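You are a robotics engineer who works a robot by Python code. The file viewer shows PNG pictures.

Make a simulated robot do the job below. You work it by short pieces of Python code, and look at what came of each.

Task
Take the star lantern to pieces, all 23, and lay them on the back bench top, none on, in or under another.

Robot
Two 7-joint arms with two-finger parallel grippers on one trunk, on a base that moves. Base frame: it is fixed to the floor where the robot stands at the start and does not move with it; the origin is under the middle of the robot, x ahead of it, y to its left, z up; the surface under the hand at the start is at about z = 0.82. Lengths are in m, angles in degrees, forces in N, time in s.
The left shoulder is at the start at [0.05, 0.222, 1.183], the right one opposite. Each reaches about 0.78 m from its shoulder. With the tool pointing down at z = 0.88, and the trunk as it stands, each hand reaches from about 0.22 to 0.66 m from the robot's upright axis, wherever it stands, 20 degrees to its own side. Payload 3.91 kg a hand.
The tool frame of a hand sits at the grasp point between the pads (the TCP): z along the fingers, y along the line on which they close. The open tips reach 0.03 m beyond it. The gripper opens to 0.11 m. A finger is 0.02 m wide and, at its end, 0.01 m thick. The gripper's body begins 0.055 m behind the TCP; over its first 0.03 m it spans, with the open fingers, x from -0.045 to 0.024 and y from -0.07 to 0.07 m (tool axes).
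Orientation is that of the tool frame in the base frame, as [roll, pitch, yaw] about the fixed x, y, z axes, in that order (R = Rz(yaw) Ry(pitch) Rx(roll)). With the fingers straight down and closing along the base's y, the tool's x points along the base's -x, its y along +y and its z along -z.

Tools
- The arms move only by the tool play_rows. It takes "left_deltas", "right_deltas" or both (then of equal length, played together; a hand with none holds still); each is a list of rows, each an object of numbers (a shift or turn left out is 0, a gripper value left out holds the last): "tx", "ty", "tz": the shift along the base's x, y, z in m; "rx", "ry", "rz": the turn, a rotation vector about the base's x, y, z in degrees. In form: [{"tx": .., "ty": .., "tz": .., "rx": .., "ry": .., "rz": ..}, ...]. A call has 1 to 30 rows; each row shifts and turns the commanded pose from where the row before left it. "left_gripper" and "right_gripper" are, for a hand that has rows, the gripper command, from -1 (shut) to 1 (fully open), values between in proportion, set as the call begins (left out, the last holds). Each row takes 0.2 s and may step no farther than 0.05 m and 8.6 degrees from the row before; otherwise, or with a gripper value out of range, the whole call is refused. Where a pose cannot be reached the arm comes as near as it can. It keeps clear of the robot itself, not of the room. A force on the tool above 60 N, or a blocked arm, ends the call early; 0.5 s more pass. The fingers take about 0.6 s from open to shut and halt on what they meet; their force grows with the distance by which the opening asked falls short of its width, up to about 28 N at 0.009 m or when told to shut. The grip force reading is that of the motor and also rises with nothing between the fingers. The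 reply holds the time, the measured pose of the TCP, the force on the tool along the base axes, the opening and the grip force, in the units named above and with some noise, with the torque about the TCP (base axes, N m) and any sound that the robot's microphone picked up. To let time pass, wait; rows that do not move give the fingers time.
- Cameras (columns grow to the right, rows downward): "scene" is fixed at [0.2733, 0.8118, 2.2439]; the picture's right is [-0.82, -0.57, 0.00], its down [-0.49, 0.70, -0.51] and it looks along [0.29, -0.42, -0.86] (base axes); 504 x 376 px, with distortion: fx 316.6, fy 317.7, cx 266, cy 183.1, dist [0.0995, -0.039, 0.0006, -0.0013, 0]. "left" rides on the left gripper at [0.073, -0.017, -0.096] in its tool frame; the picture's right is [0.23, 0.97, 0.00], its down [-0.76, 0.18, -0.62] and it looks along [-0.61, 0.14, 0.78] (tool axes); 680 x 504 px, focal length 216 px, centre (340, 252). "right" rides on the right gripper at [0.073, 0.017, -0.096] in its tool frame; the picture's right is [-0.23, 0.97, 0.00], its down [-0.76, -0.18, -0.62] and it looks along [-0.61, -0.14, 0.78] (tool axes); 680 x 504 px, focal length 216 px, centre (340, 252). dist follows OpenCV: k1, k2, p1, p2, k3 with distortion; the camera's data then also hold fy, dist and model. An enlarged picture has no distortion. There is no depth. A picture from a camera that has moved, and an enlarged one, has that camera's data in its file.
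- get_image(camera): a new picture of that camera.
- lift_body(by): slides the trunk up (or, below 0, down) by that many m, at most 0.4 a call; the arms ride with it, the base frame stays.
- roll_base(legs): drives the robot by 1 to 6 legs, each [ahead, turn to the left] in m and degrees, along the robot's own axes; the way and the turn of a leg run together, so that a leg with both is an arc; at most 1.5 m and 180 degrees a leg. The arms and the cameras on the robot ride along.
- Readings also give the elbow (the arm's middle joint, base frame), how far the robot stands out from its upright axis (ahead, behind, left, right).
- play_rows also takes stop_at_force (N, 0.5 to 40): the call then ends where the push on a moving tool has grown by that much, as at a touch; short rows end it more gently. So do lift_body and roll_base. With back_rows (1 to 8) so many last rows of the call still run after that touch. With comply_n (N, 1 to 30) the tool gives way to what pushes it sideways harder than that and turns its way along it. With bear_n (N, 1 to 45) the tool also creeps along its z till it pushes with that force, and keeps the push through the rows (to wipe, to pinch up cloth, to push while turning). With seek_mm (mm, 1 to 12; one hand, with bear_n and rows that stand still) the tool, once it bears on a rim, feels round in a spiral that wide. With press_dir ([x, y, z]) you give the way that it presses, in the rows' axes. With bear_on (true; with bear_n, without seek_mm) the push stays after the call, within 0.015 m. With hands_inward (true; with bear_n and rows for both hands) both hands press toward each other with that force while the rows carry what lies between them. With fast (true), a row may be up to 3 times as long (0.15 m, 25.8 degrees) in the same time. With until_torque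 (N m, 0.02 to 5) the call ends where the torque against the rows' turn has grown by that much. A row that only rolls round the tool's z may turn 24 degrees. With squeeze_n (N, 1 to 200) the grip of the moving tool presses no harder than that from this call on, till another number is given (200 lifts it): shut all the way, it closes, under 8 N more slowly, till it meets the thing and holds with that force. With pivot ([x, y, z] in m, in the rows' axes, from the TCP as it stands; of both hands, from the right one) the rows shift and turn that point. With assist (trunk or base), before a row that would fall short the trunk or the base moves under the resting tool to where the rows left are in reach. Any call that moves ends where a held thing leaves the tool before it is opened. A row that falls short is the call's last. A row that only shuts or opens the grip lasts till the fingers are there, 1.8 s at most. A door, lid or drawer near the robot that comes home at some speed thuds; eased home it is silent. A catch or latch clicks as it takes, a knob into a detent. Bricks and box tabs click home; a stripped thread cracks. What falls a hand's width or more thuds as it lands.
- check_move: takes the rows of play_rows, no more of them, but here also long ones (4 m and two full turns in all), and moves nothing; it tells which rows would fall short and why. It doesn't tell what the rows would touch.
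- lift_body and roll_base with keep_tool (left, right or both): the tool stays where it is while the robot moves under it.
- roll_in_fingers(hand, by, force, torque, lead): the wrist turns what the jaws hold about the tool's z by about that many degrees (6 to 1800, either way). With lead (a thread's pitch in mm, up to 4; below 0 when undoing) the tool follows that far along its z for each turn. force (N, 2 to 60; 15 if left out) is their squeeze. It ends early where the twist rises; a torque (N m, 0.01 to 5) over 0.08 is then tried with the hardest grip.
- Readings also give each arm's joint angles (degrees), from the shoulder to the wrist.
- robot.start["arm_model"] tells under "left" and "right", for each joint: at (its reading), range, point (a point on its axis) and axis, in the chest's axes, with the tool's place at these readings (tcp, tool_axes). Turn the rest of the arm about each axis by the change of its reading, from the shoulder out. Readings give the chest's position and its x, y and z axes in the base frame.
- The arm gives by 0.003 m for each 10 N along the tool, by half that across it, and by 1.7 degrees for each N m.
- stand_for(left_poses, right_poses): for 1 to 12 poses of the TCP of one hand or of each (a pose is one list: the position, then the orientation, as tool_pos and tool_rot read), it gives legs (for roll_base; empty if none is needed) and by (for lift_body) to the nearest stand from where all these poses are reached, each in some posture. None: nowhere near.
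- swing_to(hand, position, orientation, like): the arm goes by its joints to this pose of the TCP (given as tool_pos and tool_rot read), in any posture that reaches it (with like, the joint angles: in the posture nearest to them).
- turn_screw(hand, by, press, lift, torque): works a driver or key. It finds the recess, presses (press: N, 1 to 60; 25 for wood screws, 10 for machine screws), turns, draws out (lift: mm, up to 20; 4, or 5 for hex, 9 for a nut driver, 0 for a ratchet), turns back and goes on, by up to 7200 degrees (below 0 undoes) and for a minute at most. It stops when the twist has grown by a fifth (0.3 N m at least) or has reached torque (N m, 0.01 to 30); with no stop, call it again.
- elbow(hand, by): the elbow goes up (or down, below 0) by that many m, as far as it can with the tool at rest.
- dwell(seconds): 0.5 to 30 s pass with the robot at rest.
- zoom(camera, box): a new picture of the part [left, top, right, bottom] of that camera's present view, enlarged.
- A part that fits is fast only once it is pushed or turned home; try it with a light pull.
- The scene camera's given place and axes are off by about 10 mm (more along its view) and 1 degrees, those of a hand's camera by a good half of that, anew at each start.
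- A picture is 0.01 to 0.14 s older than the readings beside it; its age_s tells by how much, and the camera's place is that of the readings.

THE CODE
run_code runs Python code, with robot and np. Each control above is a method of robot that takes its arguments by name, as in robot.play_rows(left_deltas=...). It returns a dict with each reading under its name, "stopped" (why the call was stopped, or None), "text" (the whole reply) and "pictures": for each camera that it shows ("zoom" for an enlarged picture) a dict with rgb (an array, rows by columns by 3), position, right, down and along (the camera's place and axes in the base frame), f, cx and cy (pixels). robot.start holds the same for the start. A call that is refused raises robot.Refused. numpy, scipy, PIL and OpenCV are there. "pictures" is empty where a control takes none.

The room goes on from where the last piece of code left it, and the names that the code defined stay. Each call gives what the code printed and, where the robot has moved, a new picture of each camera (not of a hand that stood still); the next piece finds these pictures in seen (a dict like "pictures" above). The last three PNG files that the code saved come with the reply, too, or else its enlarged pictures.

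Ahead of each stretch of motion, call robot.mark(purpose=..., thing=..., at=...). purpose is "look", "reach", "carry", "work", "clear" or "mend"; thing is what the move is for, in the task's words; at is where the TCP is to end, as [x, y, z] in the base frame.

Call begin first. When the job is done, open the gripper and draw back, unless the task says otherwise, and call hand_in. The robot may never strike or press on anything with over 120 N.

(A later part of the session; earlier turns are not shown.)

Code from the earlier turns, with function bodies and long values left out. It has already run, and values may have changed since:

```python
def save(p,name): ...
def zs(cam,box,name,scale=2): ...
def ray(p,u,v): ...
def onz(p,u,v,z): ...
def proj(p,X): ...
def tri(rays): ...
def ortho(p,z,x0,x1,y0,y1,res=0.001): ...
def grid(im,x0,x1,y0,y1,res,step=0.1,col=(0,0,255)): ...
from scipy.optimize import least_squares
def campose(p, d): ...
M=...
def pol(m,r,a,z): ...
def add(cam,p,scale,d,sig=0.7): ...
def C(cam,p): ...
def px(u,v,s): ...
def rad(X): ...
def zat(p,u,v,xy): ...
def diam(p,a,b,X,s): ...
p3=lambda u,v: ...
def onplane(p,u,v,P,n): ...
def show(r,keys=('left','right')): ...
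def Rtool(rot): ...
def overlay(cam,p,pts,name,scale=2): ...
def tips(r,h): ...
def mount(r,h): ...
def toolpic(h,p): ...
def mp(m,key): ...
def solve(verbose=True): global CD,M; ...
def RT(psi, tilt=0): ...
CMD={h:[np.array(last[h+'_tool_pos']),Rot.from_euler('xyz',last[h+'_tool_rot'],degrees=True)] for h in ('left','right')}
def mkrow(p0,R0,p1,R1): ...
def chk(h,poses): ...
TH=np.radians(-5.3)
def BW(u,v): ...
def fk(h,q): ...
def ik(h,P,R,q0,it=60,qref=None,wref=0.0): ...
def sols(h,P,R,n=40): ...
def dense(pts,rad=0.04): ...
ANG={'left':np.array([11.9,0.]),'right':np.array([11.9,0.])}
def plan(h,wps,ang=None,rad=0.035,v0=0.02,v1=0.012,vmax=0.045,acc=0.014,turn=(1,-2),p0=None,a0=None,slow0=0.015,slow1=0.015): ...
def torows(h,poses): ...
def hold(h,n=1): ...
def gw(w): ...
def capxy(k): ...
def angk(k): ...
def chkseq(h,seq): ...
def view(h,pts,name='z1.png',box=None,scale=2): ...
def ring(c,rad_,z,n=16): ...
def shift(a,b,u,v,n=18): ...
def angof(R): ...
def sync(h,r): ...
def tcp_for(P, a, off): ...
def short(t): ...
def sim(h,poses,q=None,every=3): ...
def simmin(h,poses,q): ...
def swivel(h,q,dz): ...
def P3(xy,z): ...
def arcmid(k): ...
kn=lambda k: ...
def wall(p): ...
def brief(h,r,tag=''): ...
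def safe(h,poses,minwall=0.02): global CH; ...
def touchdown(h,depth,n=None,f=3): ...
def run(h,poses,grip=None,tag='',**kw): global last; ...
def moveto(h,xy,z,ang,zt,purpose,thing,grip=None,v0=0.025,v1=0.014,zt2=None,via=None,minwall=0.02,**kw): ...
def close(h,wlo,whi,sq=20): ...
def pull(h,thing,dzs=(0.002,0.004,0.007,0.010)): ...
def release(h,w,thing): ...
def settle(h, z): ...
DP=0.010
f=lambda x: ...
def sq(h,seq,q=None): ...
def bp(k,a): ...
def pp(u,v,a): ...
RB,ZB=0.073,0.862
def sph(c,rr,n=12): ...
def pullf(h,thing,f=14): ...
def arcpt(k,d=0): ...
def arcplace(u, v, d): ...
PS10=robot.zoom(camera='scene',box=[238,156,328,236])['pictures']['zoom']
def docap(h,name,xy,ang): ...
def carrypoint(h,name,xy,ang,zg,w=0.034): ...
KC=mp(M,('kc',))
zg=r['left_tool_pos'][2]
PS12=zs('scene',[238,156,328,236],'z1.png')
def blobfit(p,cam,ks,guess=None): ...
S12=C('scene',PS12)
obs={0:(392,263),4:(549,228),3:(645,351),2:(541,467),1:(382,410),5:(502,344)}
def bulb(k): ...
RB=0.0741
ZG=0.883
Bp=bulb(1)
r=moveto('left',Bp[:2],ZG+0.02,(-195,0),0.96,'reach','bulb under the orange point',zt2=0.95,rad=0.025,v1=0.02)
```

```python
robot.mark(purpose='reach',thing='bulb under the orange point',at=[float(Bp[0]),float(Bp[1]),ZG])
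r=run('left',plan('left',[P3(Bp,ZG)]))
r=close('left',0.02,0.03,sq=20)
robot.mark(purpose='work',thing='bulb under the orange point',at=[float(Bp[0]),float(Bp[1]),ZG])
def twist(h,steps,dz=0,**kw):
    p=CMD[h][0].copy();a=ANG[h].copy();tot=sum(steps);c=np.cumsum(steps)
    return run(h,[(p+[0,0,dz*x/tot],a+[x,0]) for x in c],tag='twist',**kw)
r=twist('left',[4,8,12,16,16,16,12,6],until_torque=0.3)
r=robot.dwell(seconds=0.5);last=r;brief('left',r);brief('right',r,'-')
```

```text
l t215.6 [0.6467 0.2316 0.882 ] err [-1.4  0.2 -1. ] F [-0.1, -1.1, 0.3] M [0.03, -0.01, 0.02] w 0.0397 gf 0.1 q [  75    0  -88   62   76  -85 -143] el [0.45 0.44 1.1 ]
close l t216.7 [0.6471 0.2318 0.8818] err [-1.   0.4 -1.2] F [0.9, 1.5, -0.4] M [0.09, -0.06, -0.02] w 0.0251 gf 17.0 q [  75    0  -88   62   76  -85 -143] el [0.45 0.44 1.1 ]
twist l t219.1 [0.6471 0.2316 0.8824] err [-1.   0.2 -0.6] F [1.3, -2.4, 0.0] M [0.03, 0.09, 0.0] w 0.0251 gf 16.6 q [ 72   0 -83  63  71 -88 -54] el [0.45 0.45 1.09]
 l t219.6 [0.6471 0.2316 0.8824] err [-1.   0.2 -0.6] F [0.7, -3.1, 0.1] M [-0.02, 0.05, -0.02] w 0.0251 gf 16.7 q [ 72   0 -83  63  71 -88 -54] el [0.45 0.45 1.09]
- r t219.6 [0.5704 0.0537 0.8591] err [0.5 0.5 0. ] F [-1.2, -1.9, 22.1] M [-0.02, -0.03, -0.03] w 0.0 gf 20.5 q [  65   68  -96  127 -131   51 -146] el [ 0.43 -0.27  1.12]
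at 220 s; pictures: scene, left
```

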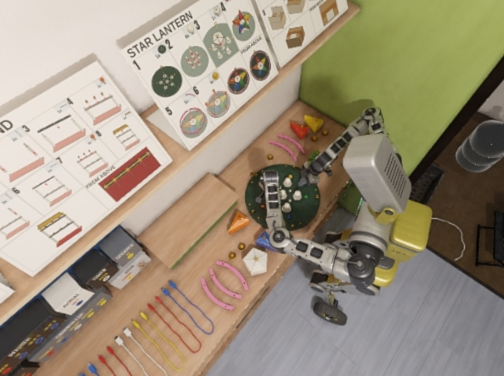

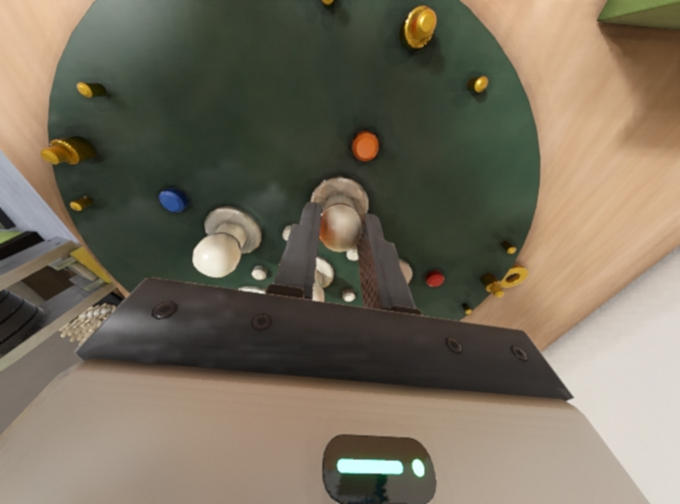

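```python
r=twist('left',[6,14,20,20,20,20,20,20,20,20,20,14,6],dz=0.001,until_torque=0.3)
p0=CMD['left'][0].copy()
r=run('left',[(p0+[0,0,dz],ANG['left'].copy()) for dz in (0.002,0.004,0.007)],tag='pull',stop_at_force=4)
print([l for l in r['text'].split('\n') if 'allow' in l])
PL8=view('left',[bulb(1)],box=[260,150,420,270],scale=1)
```

```text
twist l t222.5 [0.6481 0.2316 0.8844] err [-0.   0.2  0.4] F [3.9, -0.9, 0.0] M [-0.04, 0.06, -0.05] w 0.0251 gf 17.2 q [  59   -5  -60   63   48 -100  159] el [0.43 0.42 1.04]
pull l t223.5 [0.6482 0.2316 0.8844] err [ 0.1  0.2 -6.6] F [-1.9, -0.6, -1.2] M [0.0, 0.08, -0.01] w 0.0251 gf 16.4 q [  59   -5  -60   63   48 -100  159] el [0.43 0.42 1.04]
    !! ["stopped in row 3 (left hand): the force on the tool changed by as much as was asked; the commanded pose now lies on the row's line, as far along as the tool got"]
["left joints allow a turn about the tool's z of: [340.0, -30.0]"]
at 224 s; pictures: scene, left, z1.png
```

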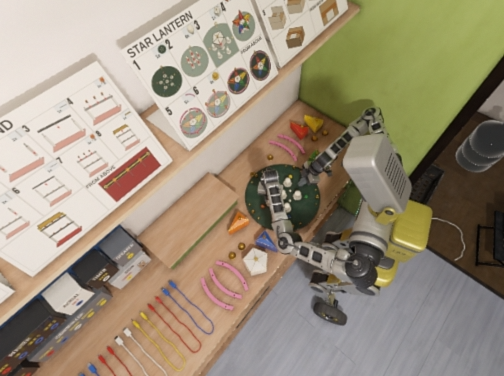

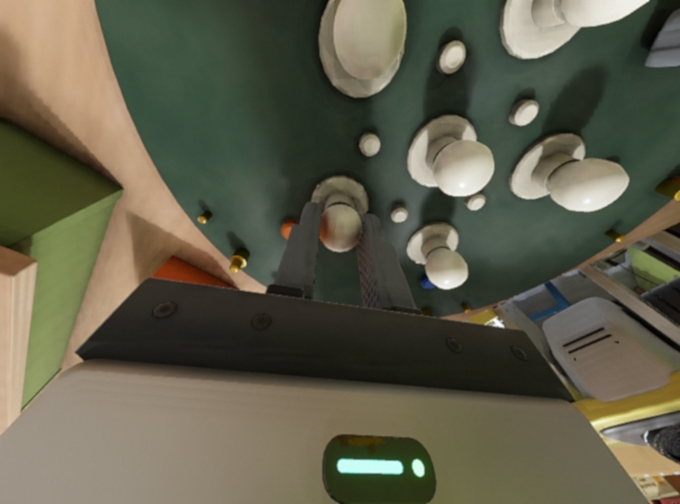

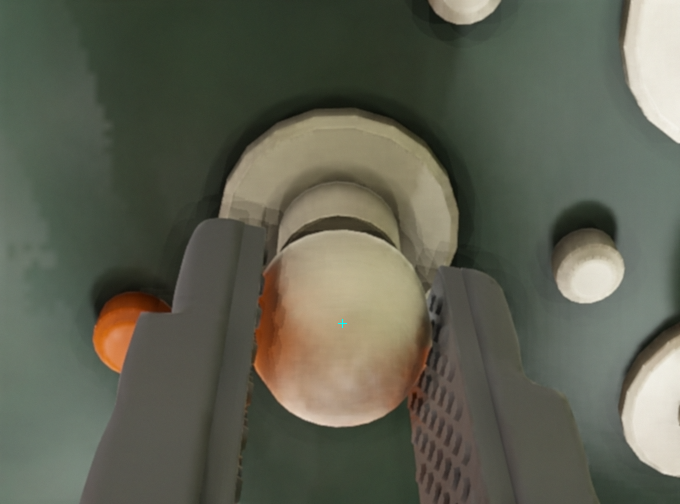

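```python
robot.mark(purpose='work',thing='bulb under the orange point',at=[float(Bp[0]),float(Bp[1]),0.89])
r=robot.roll_in_fingers(hand='left',by=-900,force=15,torque=0.3,lead=-2.5);last=r
sync('left',r);brief('left',r);print(r['left_tool_rot'],ANG['left']);brief('right',r,'-')
PL8=view('left',[bulb(1)],box=[260,150,420,270],scale=1)
PS13=zs('scene',[258,180,298,210],'z2.png',scale=1)
```

```text
l t289.5 [0.6473 0.2329 0.8944] err [0. 0. 0.] F [-0.7, 0.3, -0.4] M [0.02, -0.01, 0.02] w 0.0251 gf 12.8 q [  49  -14  -38   64   20 -110  147] el [0.41 0.37 1.01]
    !! ['fingers rolled: -900.0', 'strokes: 6', 'stopped: it has come off its thread and is still held']
[-179.7, 0.1, -64.1] [115.8995   0.1   ]
- r t289.5 [0.5705 0.0548 0.8597] err [0.6 1.6 0.6] F [-2.7, -3.5, 22.4] M [0.01, -0.01, -0.01] w 0.0 gf 20.7 q [  65   68  -96  127 -131   51 -145] el [ 0.43 -0.27  1.12]
at 290 s; pictures: scene, left, z1.png, z2.png
```

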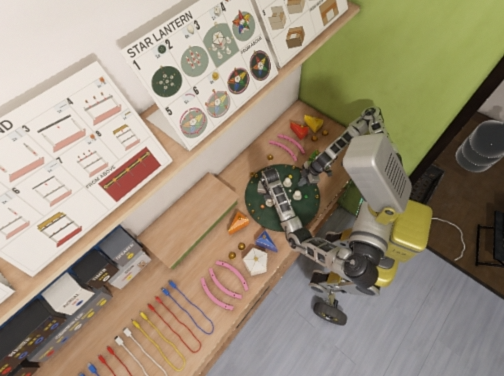

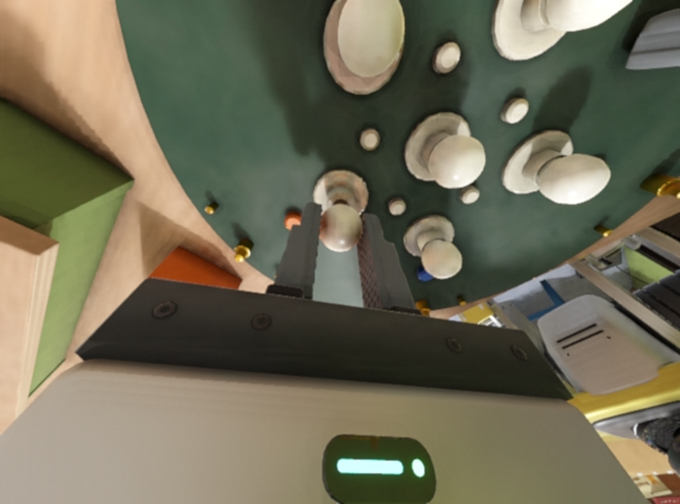

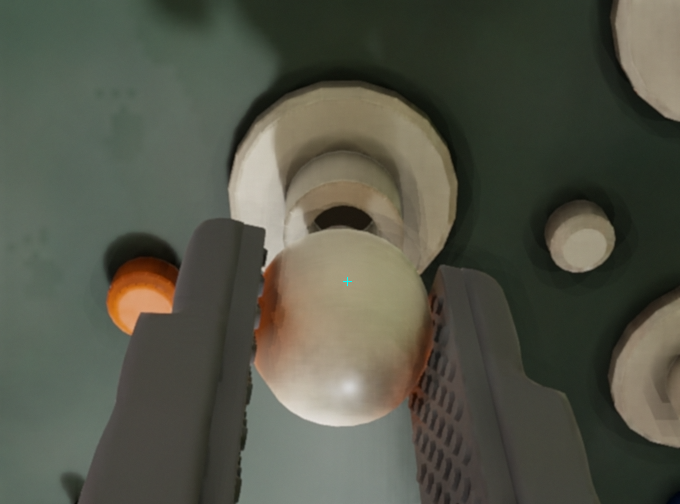

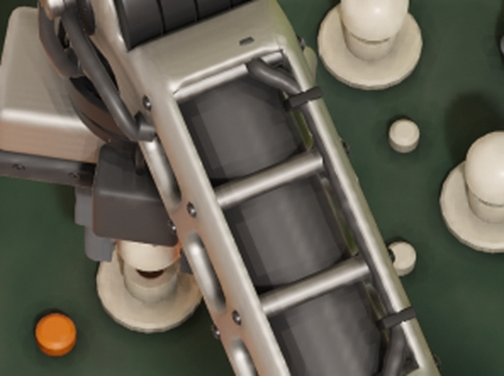

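```python
OFFB=[0,0,0.021]
CMD['left'][1]=RT(115.9,0);ANG['left']=np.array([115.9,0])
aP=(25,35)
Pl=tcp_for(P3(BW(0.078,0.52),0.853),aP,OFFB)
r=moveto('left',Pl[:2],Pl[2],aP,0.965,'carry','bulb from under the orange point',zt2=0.945,v0=0.012,v1=0.014,rad=0.028)
p=robot.zoom(camera='scene',box=[185,225,245,270])['pictures']['zoom']
overlay('scene',p,[P3(BW(0.078,0.52),0.853)],'z1.png',2)
r=touchdown('left',0.021,f=2)
PL8=view('left',[P3(BW(0.078,0.52),0.831)],'z2.png',box=[240,140,440,290],scale=1)
```

```text
carry l t293.7 [0.736  0.6698 0.8706] err [2.  1.2 0.4] F [0.4, 0.1, 0.3] M [0.0, 0.02, 0.02] w 0.025 gf 16.8 q [ 64  38 -71  55  52 -50  37] el [0.35 0.62 1.08]
touch l t295.3 [0.7337 0.6706 0.8608] err [-0.3  2.  11.6] F [0.0, -0.2, 0.8] M [-0.01, -0.01, 0.0] w 0.025 gf 17.1 q [ 63  38 -71  54  52 -49  37] el [0.35 0.62 1.08]
    !! ["stopped in row 5 (left hand): the force on the tool changed by as much as was asked; the commanded pose now lies on the row's line, as far along as the tool got"]
at 295 s; pictures: scene, left, z1.png, z2.png
```

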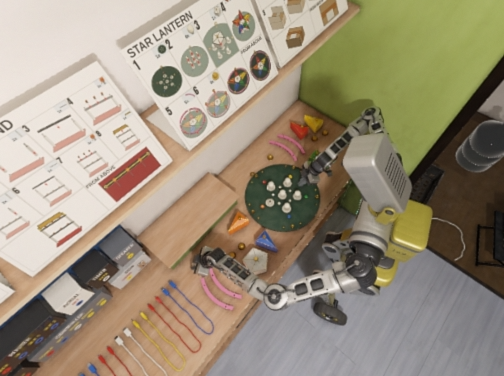

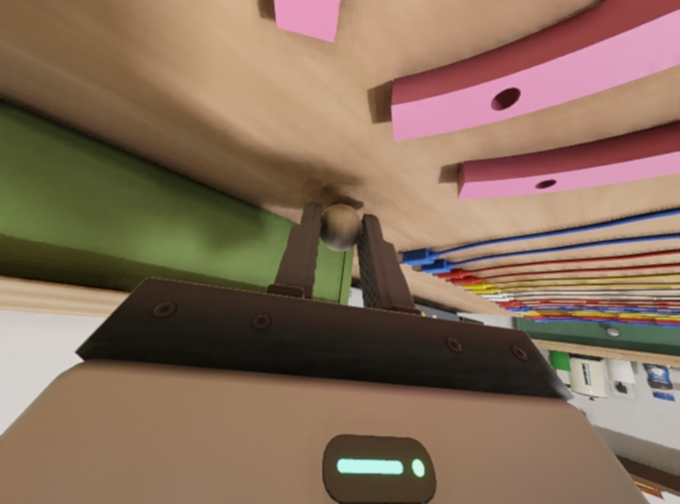

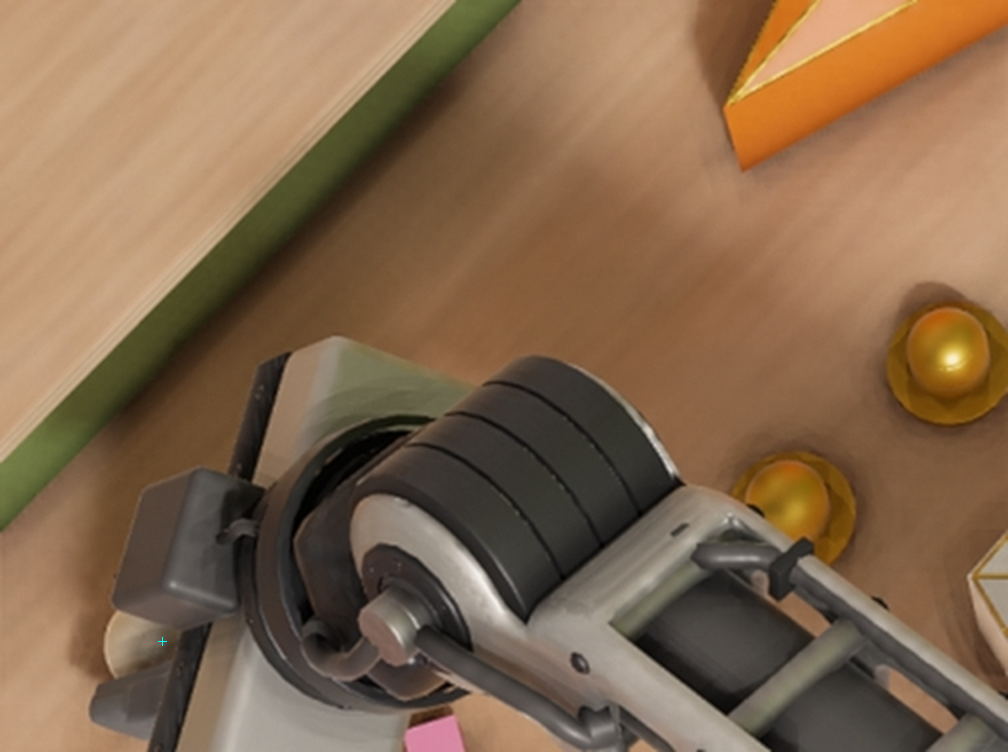

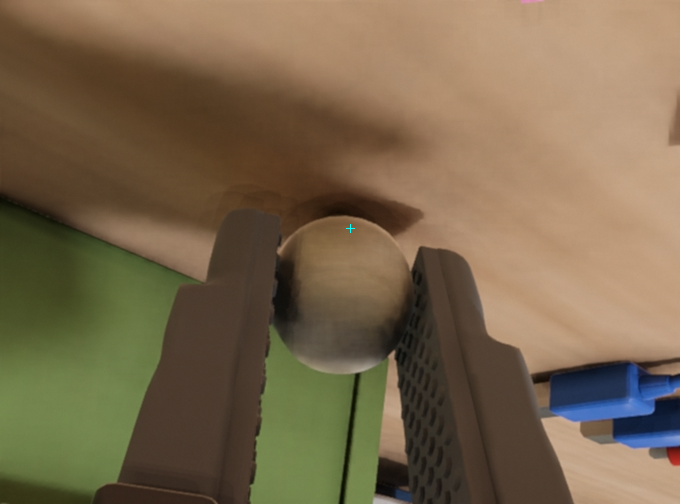

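```python
r=release('left',0.031,'bulb from under the orange point')
PL8=view('left',[P3(BW(0.078,0.52),0.831)],'z2.png',box=[240,100,440,250],scale=1)
```

```text
open l t296.1 [0.734  0.6695 0.8604] err [-0.   0.9 -0.4] F [0.2, 0.3, 0.4] M [0.04, 0.02, 0.03] w 0.0311 gf 0.1 q [ 63  38 -71  54  52 -49  37] el [0.35 0.62 1.08]
at 296 s; pictures: scene, left, z2.png
```

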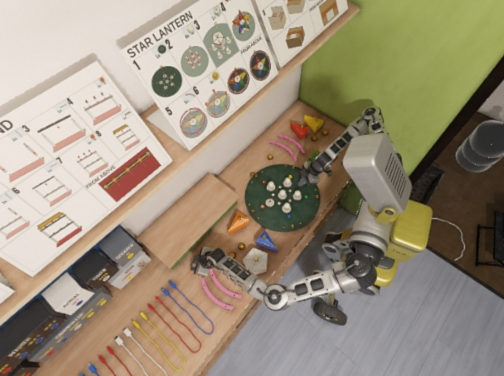

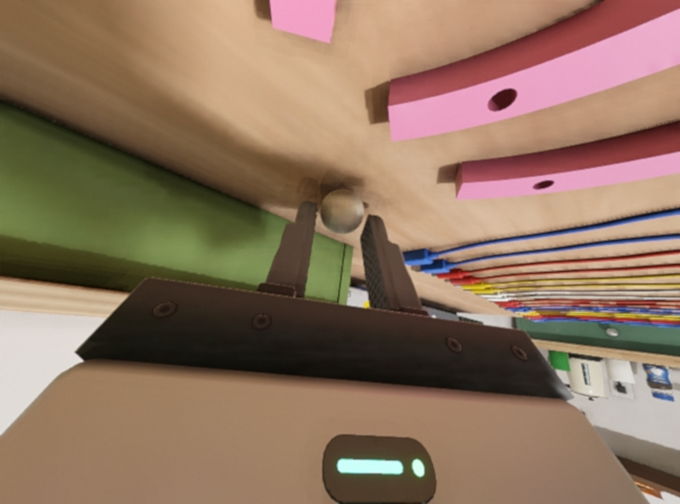

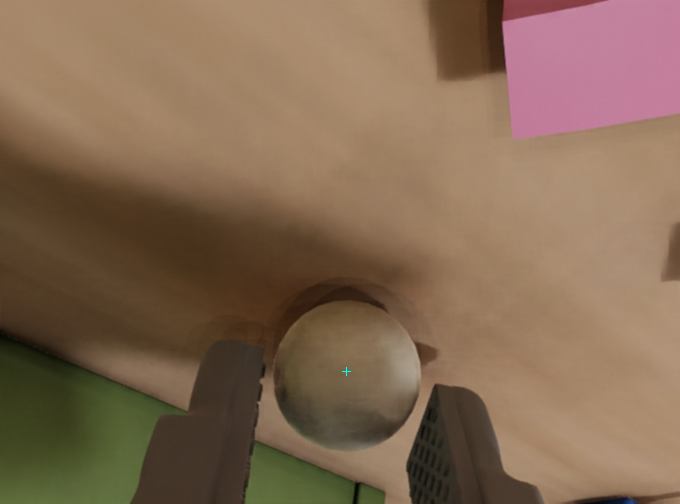

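```python
PITCH=0.0026
def steps(tot,mx=23):
    s=np.sign(tot);tot=abs(tot);ramp=[7,15];n=int(np.ceil((tot-2*sum(ramp))/mx))
    return [s*x for x in ramp+[(tot-2*sum(ramp))/n]*n+ramp[::-1]]
def strokes(h,name,lo,hi,total=1220,sq=16):
    robot.mark(purpose='work',thing=name,at=[float(x) for x in CMD[h][0]+[0,0,0.009]])
    done=0
    while True:
        d=min(hi-ANG[h][0],total-done)
        r=twist(h,steps(d),dz=PITCH*d/360,until_torque=0.3);done+=d
        if r['stopped'] or abs(r[h+'_force'][2])>7: raise RuntimeError('stroke stopped at %d'%done)
        if done>=total-1: break
        assert done<960
        r=run(h,hold(h),grip=gw(0.034),tag='open')
        back=min(ANG[h][0]-lo,total-done)
        r=twist(h,steps(-back))
        if r['stopped']: raise RuntimeError('back stroke stopped')
        r=close(h,0.02,0.03,sq=sq)
    p0=CMD[h][0].copy()
    r=run(h,[(p0+[0,0,dz],ANG[h].copy()) for dz in (0.003,0.006,0.010)],tag='pull',stop_at_force=3.5)
    return r
Bp=bulb(2)
print(short(chkseq('left',[(P3(CMD['left'][0],.96),ANG['left']),(P3(Bp,.95),(-100,0)),(P3(Bp,ZG),(-135,0))]+[(P3(Bp,ZG),(a,0)) for a in (-20,95,-20,-135,-235)])))
r=moveto('left',Bp[:2],ZG,(-135,0),0.96,'reach','bulb under the blue point',zt2=0.95,rad=0.025,grip=gw(0.038))
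PL8=view('left',sph(Bp,0.0133),'z1.png',box=[240,140,440,290],scale=1)
PS13=zs('scene',[185,225,245,270],'z2.png',scale=1)
```

```text
OK
reach l t301.8 [0.5637 0.2116 0.8806] err [ 0.4 -0.1 -2.4] F [0.5, -0.3, -0.9] M [-0.01, 0.01, 0.01] w 0.0383 gf 0.1 q [ 73   6 -90  87  73 -87 -65] el [0.45 0.47 1.09]
at 302 s; pictures: scene, left, z1.png, z2.png
```

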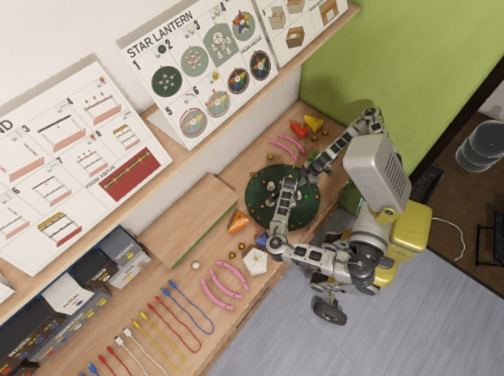

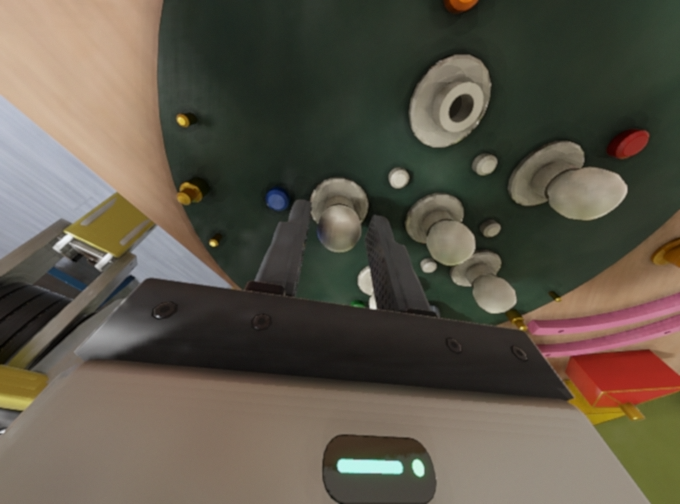

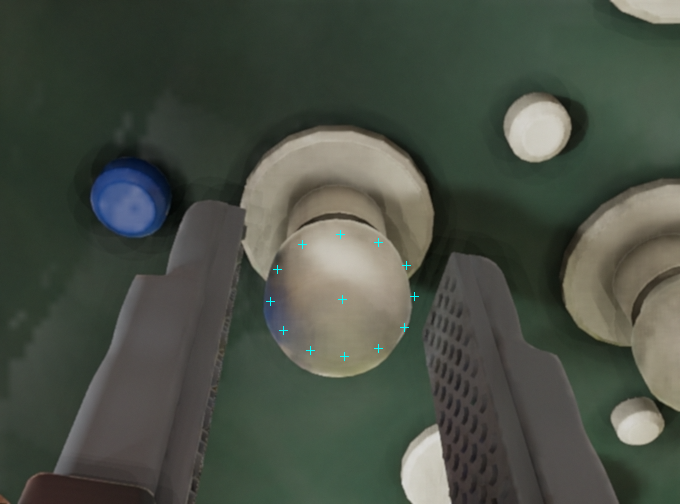

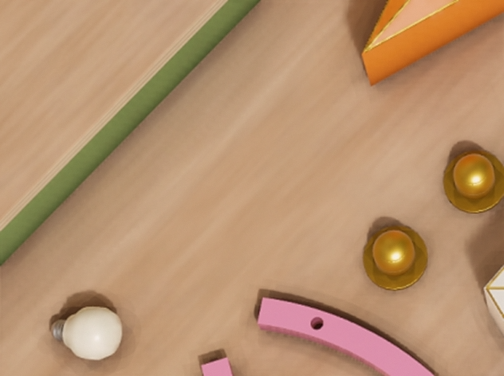

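```python
CMD['right'][0]=np.array([0.5702,0.0534,0.8535])
p0=CMD['right'][0].copy();W=np.array([0.60,-0.04,0.94])
ps_=plan('right',[P3(p0,0.915),W],ang=(-20,0),v0=0.02,v1=0.03,rad=0.02,turn=(1,-1))
safe('right',ps_)
robot.mark(purpose='clear',thing='star lantern plate',at=[float(x) for x in W])
r=run('right',ps_);sync('right',r);CMD['right'][1]=RT(-20,0);ANG['right']=np.array([-20.,0])
robot.mark(purpose='reach',thing='bulb under the blue point',at=[float(x) for x in CMD['left'][0]])
r=close('left',0.02,0.03,sq=16)
r=strokes('left','bulb under the blue point',-235,95)
```

```text
r t305.3 [ 0.5994 -0.0395  0.9353] err [-0.6  0.5 -4.7] F [0.4, 0.2, 0.3] M [-0.02, 0.0, 0.05] w 0.0 gf 20.4 q [  74   70  -82  116  -98   86 -102] el [ 0.43 -0.27  1.15]
close l t306.5 [0.5641 0.2127 0.8806] err [ 0.8  1.  -2.4] F [-4.6, 2.8, 0.8] M [-0.04, -0.02, -0.01] w 0.0256 gf 16.7 q [ 73   6 -90  87  74 -87 -65] el [0.45 0.47 1.09]
twist l t309.9 [0.5657 0.2117 0.8824] err [ 2.4 -0.  -2.3] F [3.0, -1.9, 0.0] M [-0.1, -0.04, 0.01] w 0.0253 gf 15.8 q [  54    2  -66   87   51 -106  155] el [0.41 0.45 1.01]
open l t311.4 [0.5641 0.2123 0.8817] err [ 0.8  0.6 -3. ] F [0.0, -0.2, 0.9] M [0.0, 0.03, 0.01] w 0.0343 gf 0.1 q [  54    2  -66   87   51 -106  155] el [0.41 0.45 1.01]
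twist l t315.1 [0.5645 0.2118 0.8814] err [ 1.2  0.1 -3.3] F [-0.2, 0.5, 0.7] M [-0.02, -0.03, 0.02] w 0.0343 gf 0.2 q [  79    5  -97   87   80  -82 -164] el [0.45 0.47 1.12]
close l t316.2 [0.5642 0.2128 0.8834] err [ 0.9  1.1 -1.3] F [2.1, 1.7, 0.1] M [-0.02, 0.02, 0.02] w 0.025 gf 16.7 q [  79    5  -97   87   80  -82 -164] el [0.45 0.47 1.12]
twist l t320.0 [0.5616 0.2128 0.8861] err [-1.7  1.1 -0.9] F [-3.2, 2.1, 0.8] M [-0.04, -0.04, -0.01] w 0.025 gf 16.6 q [  55    2  -67   87   52 -106  156] el [0.41 0.45 1.01]
open l t320.5 [0.5648 0.2124 0.8855] err [ 1.5  0.7 -1.5] F [-0.5, 0.0, -0.3] M [-0.01, 0.01, 0.01] w 0.0342 gf 0.1 q [  55    2  -67   87   52 -106  156] el [0.42 0.45 1.01]
twist l t324.4 [0.5622 0.2109 0.8877] err [-1.1 -0.8  0.7] F [-0.4, -0.7, -1.4] M [0.0, -0.02, 0.01] w 0.0342 gf 0.1 q [  79    5  -97   87   79  -82 -163] el [0.45 0.47 1.12]
close l t325.3 [0.5644 0.2117 0.8855] err [ 1.1 -0.  -1.5] F [1.1, 0.5, -0.5] M [0.02, 0.01, -0.02] w 0.0252 gf 16.4 q [  79    5  -97   87   80  -82 -164] el [0.46 0.48 1.13]
twist l t329.1 [0.5634 0.2112 0.8881] err [ 0.1 -0.5 -1.3] F [-0.8, -0.8, 3.0] M [0.02, 0.06, -0.05] w 0.0252 gf 16.3 q [  56    2  -68   87   54 -105  157] el [0.42 0.45 1.01]
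open l t329.6 [0.5638 0.2118 0.887 ] err [ 0.5  0.1 -2.4] F [-0.2, 0.1, -0.5] M [0.02, 0.01, 0.0] w 0.034 gf 0.0 q [  56    2  -68   87   53 -105  157] el [0.42 0.45 1.01]
twist l t333.4 [0.5638 0.2123 0.8889] err [ 0.5  0.6 -0.5] F [-0.3, -0.6, 0.3] M [0.01, -0.03, -0.02] w 0.034 gf 0.0 q [  80    5  -97   87   80  -82 -164] el [0.45 0.47 1.12]
close l t334.3 [0.5639 0.2124 0.8889] err [ 0.6  0.7 -0.5] F [2.7, 1.1, 0.0] M [-0.04, 0.03, -0.02] w 0.0251 gf 16.4 q [  80    5  -97   87   80  -82 -164] el [0.45 0.47 1.12]
twist l t338.1 [0.5644 0.2127 0.8923] err [1.1 1.  0.5] F [-0.8, 0.6, -0.2] M [0.04, 0.01, -0.05] w 0.0251 gf 16.7 q [  56    2  -68   87   54 -105  157] el [0.42 0.45 1.02]
pull l t339.2 [0.5643 0.2117 0.9026] err [ 1.  -0.   0.8] F [-1.3, 0.3, -0.5] M [-0.02, 0.01, -0.02] w 0.0251 gf 16.2 q [  57    2  -68   88   55 -106  157] el [0.42 0.45 1.02]
at 339 s; pictures: scene, right, left
```

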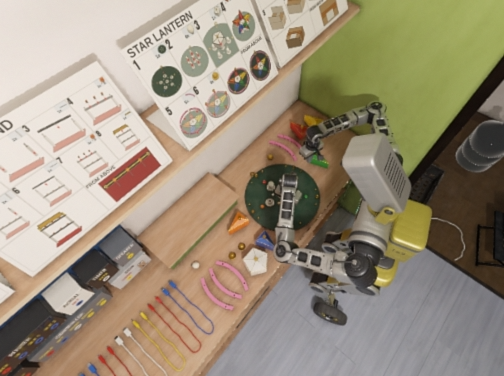

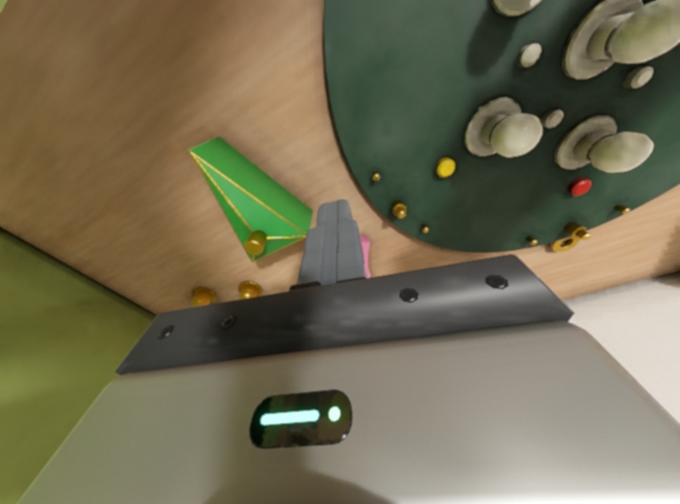

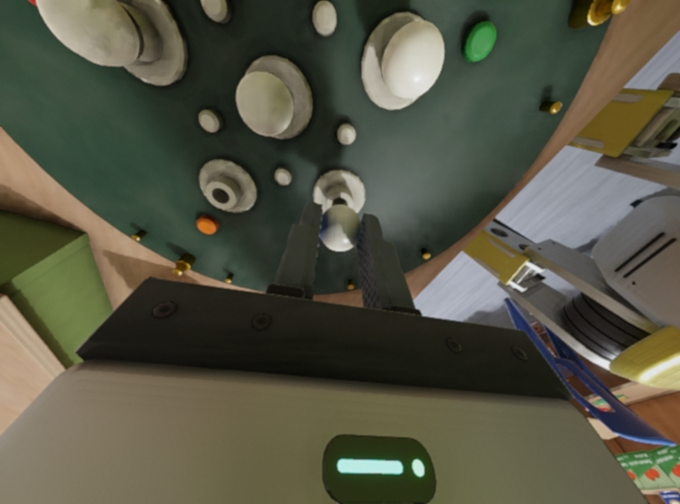

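```python
def laybulb(h,name,u,v,aP,zt=0.965,zt2=0.945):
    zc=0.818+0.028*np.cos(np.radians(aP[1]))+0.004*np.sin(np.radians(aP[1]))
    Pl=tcp_for(P3(BW(u,v),zc+0.008),aP,OFFB)
    r=moveto(h,Pl[:2],Pl[2],aP,zt,'carry',name,zt2=zt2,v0=0.015,v1=0.014,rad=0.028)
    r=touchdown(h,0.015,f=2)
    return release(h,0.031,name)
r=laybulb('left','bulb from under the blue point',0.082,0.45,(19,35))
def platefit(ref=None):
    p=robot.zoom(camera='scene',box=[238,156,328,236])['pictures']['zoom'];q=C('scene',p)
    A=[];Bm=[]
    for n,(u,v,z) in dict(postR=(253,183,.845),postY=(607,105,.845),postG=(826,380,.845),postB=(593,657,.845),postO=(221,521,.845),ring=(215,168,.828),red=(328,245,.834),green=(722,381,.834),blue=(562,567,.834),orange=(311,477,.834)).items():
        s=shift(PS12,p,u//2,v//2,n=10)
        if s is None or s[2]<0.93: continue
        A.append(onz(q,u//2,v//2,z)[:2]);Bm.append(onz(q,u//2+s[0],v//2+s[1],z)[:2])
    A=np.array(A);Bm=np.array(Bm);c=np.array([M12['cx'],M12['cy']])
    f=lambda x:((A-c)@np.array([[np.cos(x[2]),np.sin(x[2])],[-np.sin(x[2]),np.cos(x[2])]])+c+x[:2]-Bm).ravel()
    s=least_squares(f,np.zeros(3),x_scale=1e-3)
    M['cx'],M['cy'],M['th']=c[0]+s.x[0],c[1]+s.x[1],M12['th']+s.x[2]
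    print('plate moved mm',s.x[:2]*1000,'deg',np.degrees(s.x[2]),'n',len(A),'res',np.abs(s.fun).max()*1000)
    return p
M12=dict(M);C0=np.array([M['cx'],M['cy']])
def BW(u,v): return np.array([C0[0]+u*np.cos(TH)-v*np.sin(TH),C0[1]+u*np.sin(TH)+v*np.cos(TH)])
p=platefit();overlay('scene',p,[bulb(k) for k in range(6)],'z1.png',2)
```

```text
carry l t342.9 [0.7309 0.5998 0.8674] err [-0.2  0.1 -1. ] F [-0.5, 0.4, -1.2] M [0.02, 0.02, -0.01] w 0.0251 gf 16.3 q [ 71  40 -88  68  53 -49  50] el [0.35 0.63 1.1 ]
touch l t344.4 [0.7321 0.5993 0.8611] err [ 1.  -0.4  7.7] F [-0.9, -0.4, 0.4] M [-0.01, -0.05, 0.01] w 0.0251 gf 16.3 q [ 70  40 -88  67  53 -48  49] el [0.36 0.62 1.1 ]
    !! ["stopped in row 5 (left hand): the force on the tool changed by as much as was asked; the commanded pose now lies on the row's line, as far along as the tool got"]
open l t344.9 [0.7321 0.5992 0.861 ] err [ 1.  -0.5 -0.1] F [0.5, 0.4, 0.4] M [0.0, -0.02, -0.02] w 0.0311 gf 0.1 q [ 70  40 -88  67  53 -48  49] el [0.36 0.62 1.1 ]
plate moved mm [0.9317 0.2187] deg -0.06343408535699155 n 8 res 0.18659488951000558
at 345 s; pictures: scene, left, z1.png
```

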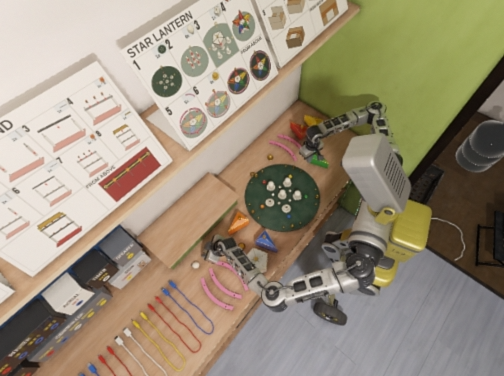

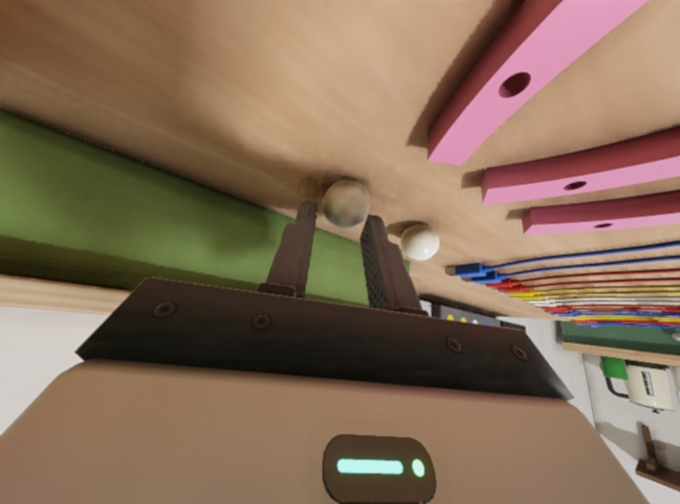

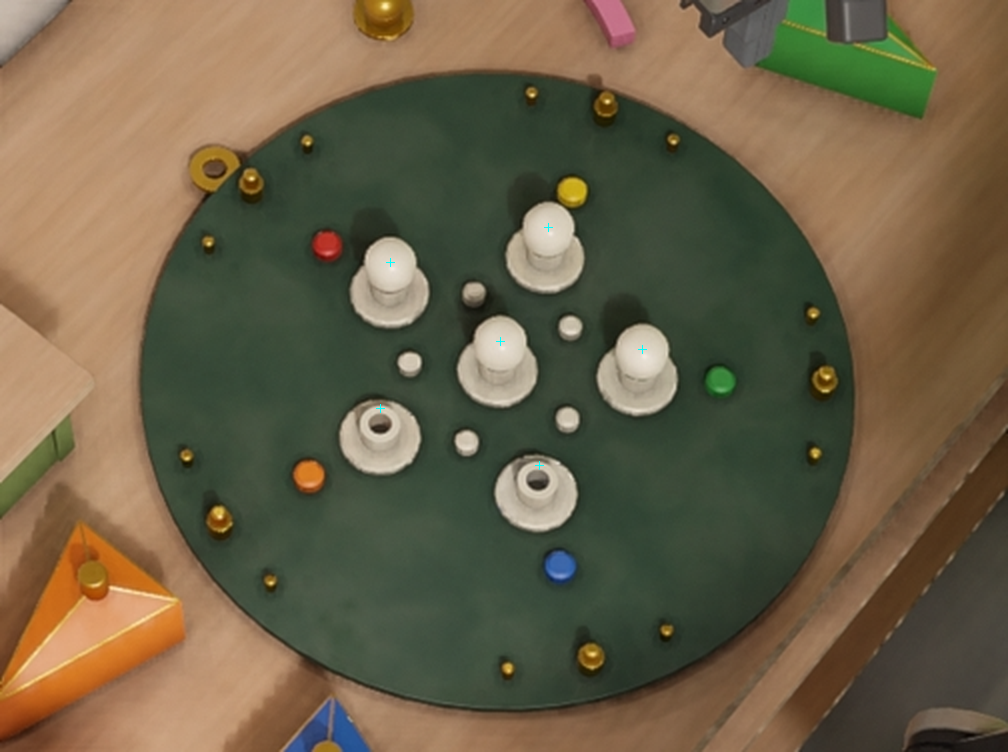

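```python
def strokecheck(h,Bp,first,lo,hi):
    p0=CMD[h][0];q=np.array(last[h+'_joint angles'])
    ps_=plan(h,[P3(p0,.95),P3(Bp,.95),P3(Bp,ZG)],ang=(first,0))
    q,m,zl,e=simmin(h,ps_,q);print('start',np.round(q),m,e)
    a=first
    for b in (hi,lo,hi):
        q,m,zl,e=simmin(h,[(P3(Bp,ZG),(x,0)) for x in np.linspace(a,b,30)],q);print(b,np.round(q),m,zl,e);a=b
Bp=bulb(0);strokecheck('right',Bp,-190,-280,50)
ps_=plan('right',[P3(Bp,0.945),P3(Bp,ZG)],ang=(-180,0),turn=(0,-2),rad=0.022,v0=0.03)
safe('right',ps_)
robot.mark(purpose='reach',thing='bulb under the red point',at=[float(Bp[0]),float(Bp[1]),ZG])
r=run('right',ps_,grip=gw(0.038))
PR10=view('right',sph(Bp,0.0133),'z1.png',box=[240,140,440,290],scale=1)
print([l for l in r['text'].split('\n') if 'allow' in l])
```

```text
start [  72.   26.  -81.   77. -106.   87.   72.] 0.072 0.0
50 [  80.   27.  -94.   77.  -97.   80. -167.] 0.263 1.095 0.0
-280 [  68.   26.  -75.   77. -111.   90.  160.] 0.263 1.078 0.0
50 [  80.   27.  -94.   77.  -97.   80. -167.] 0.263 1.078 0.0
 r t350.3 [0.6933 0.1569 0.882 ] err [-0.7 -0.  -1. ] F [0.4, -1.1, -0.3] M [0.02, 0.0, 0.02] w 0.0379 gf 0.0 q [  71   26  -81   77 -107   86   61] el [ 0.54 -0.09  1.1 ]
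["right joints allow a turn about the tool's z of: [110.0, -230.0]"]
at 350 s; pictures: scene, right, z1.png
```

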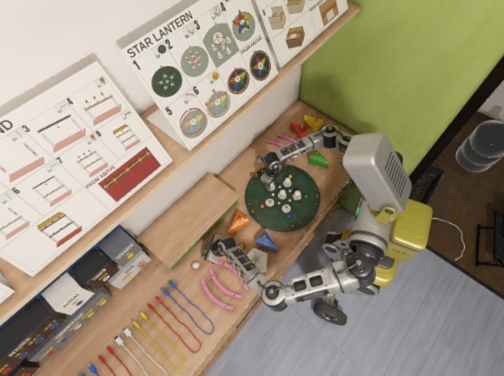

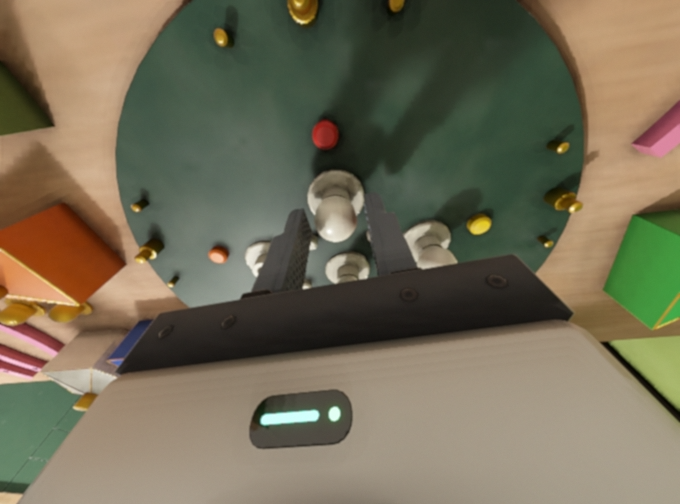

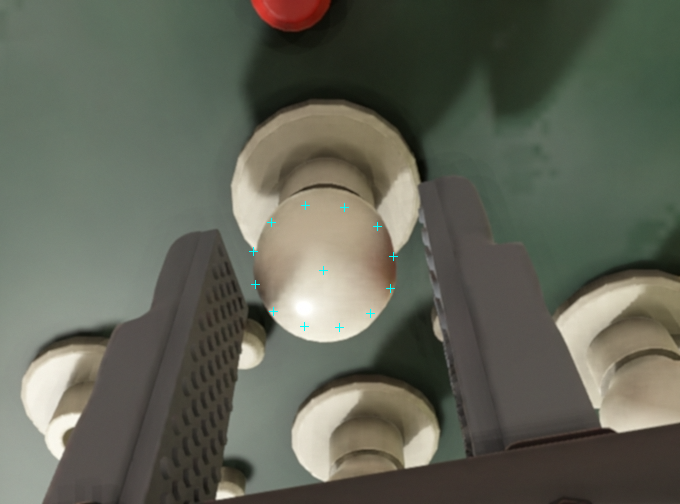

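```python
PITCH=0.0027
r=close('right',0.02,0.03,sq=16)
r=strokes('right','bulb under the red point',-285,47)
if r['stopped'] or r['right_force'][2]<-2.5: raise RuntimeError('still on its thread')
r=laybulb('right','bulb from under the red point',0.25,0.04,(15,35),zt=0.945,zt2=0.935)
p=platefit()
```

```text
close r t351.6 [0.6932 0.1569 0.882 ] err [-0.8 -0.  -1. ] F [0.8, -0.6, 1.6] M [-0.02, 0.01, -0.01] w 0.0253 gf 17.2 q [  71   26  -81   77 -107   86   62] el [ 0.54 -0.09  1.1 ]
twist r t354.9 [0.6924 0.1565 0.8844] err [-1.6 -0.4 -0.3] F [-0.9, 0.0, 0.0] M [-0.03, -0.05, 0.0] w 0.0253 gf 16.2 q [  78   27  -93   77  -98   80 -164] el [ 0.55 -0.09  1.13]
open r t355.6 [0.6933 0.1569 0.8845] err [-0.7 -0.  -0.2] F [-1.1, -0.2, 0.3] M [0.0, -0.02, 0.0] w 0.0343 gf 0.0 q [  79   27  -93   77  -98   80 -164] el [ 0.55 -0.09  1.13]
twist r t359.3 [0.6933 0.1574 0.8847] err [-0.7  0.5 -0. ] F [-0.4, 0.2, 0.2] M [0.01, -0.01, -0.01] w 0.0343 gf 0.1 q [  65   25  -72   77 -113   92  165] el [ 0.53 -0.08  1.08]
close r t360.3 [0.6935 0.1576 0.8849] err [-0.5  0.7  0.2] F [-2.1, 2.2, -0.4] M [0.06, -0.03, -0.01] w 0.0251 gf 16.8 q [  65   25  -72   77 -113   92  165] el [ 0.53 -0.08  1.08]
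twist r t364.1 [0.692  0.1585 0.8873] err [-2.   1.6  0.1] F [0.2, 2.5, 0.8] M [-0.03, -0.06, -0.03] w 0.0251 gf 16.0 q [  79   27  -93   77  -98   80 -164] el [ 0.55 -0.09  1.13]
open r t364.6 [0.6936 0.1568 0.8878] err [-0.4 -0.1  0.6] F [-0.6, -0.1, -0.3] M [0.02, 0.01, 0.0] w 0.0342 gf 0.0 q [  79   27  -93   77  -98   80 -164] el [ 0.55 -0.09  1.13]
twist r t368.4 [0.6928 0.1563 0.8875] err [-1.2 -0.6  0.3] F [-0.8, -0.2, 0.6] M [-0.03, -0.01, 0.02] w 0.0342 gf 0.1 q [  66   25  -72   77 -113   92  165] el [ 0.53 -0.08  1.07]
close r t369.3 [0.6916 0.1583 0.8877] err [-2.4  1.4  0.5] F [-4.3, -0.2, 0.7] M [0.03, -0.03, 0.0] w 0.0249 gf 16.3 q [  66   25  -72   77 -113   92  165] el [ 0.53 -0.08  1.07]
twist r t373.1 [0.6928 0.1584 0.8894] err [-1.2  1.5 -0.3] F [-0.4, 0.4, -2.3] M [-0.01, -0.02, -0.03] w 0.0249 gf 16.2 q [  79   27  -92   77  -98   81 -164] el [ 0.55 -0.09  1.13]
open r t373.6 [0.6925 0.1575 0.8918] err [-1.5  0.6  2.1] F [0.1, 0.2, -0.1] M [0.01, 0.03, 0.02] w 0.034 gf 0.2 q [  79   27  -92   78  -98   81 -164] el [ 0.55 -0.09  1.13]
twist r t377.4 [0.693  0.1578 0.8924] err [-1.   0.9  2.7] F [0.7, -0.1, 0.4] M [0.02, -0.02, -0.02] w 0.034 gf 0.0 q [  67   25  -73   78 -112   92  162] el [ 0.53 -0.08  1.08]
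close r t378.4 [0.6927 0.1585 0.891 ] err [-1.3  1.6  1.3] F [-0.8, 0.7, 0.0] M [0.05, -0.03, -0.01] w 0.0251 gf 16.4 q [  67   25  -73   78 -112   92  162] el [ 0.53 -0.08  1.08]
twist r t382.4 [0.6926 0.1583 0.895 ] err [-1.4  1.4  2.9] F [1.6, 0.9, -0.6] M [0.02, -0.07, -0.01] w 0.0251 gf 15.9 q [  79   27  -92   78  -98   81 -164] el [ 0.55 -0.09  1.13]
pull r t383.3 [0.6916 0.1576 0.9044] err [-2.4  0.7  2.2] F [0.1, 0.2, 0.0] M [0.01, 0.02, 0.01] w 0.0251 gf 16.2 q [  80   27  -92   78  -97   82 -164] el [ 0.55 -0.09  1.13]
carry r t386.0 [0.8584 0.1761 0.8706] err [-1.8 -0.7  2.2] F [0.2, 0.0, 0.1] M [0.01, 0.05, -0.01] w 0.0251 gf 16.6 q [  74   17  -91   50 -122   48 -137] el [ 0.55 -0.04  1.1 ]
touch r t387.3 [0.8598 0.1765 0.8636] err [-0.4 -0.3 10.2] F [0.8, 0.5, 1.0] M [0.01, 0.01, 0.0] w 0.0251 gf 16.3 q [  73   16  -91   49 -122   47 -138] el [ 0.55 -0.04  1.1 ]
    !! ["stopped in row 4 (right hand): the force on the tool changed by as much as was asked; the commanded pose now lies on the row's line, as far along as the tool got"]
open r t388.1 [0.8597 0.1765 0.8633] err [-0.5 -0.3 -0.3] F [-0.7, -0.2, -0.8] M [0.01, 0.0, -0.01] w 0.0308 gf 0.0 q [  73   16  -91   49 -122   47 -138] el [ 0.55 -0.04  1.1 ]
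plate moved mm [-0.3638 -0.3249] deg 0.3240611533550016 n 7 res 0.39771832598153867
at 388 s; pictures: scene, right, 429_zoom.png
```

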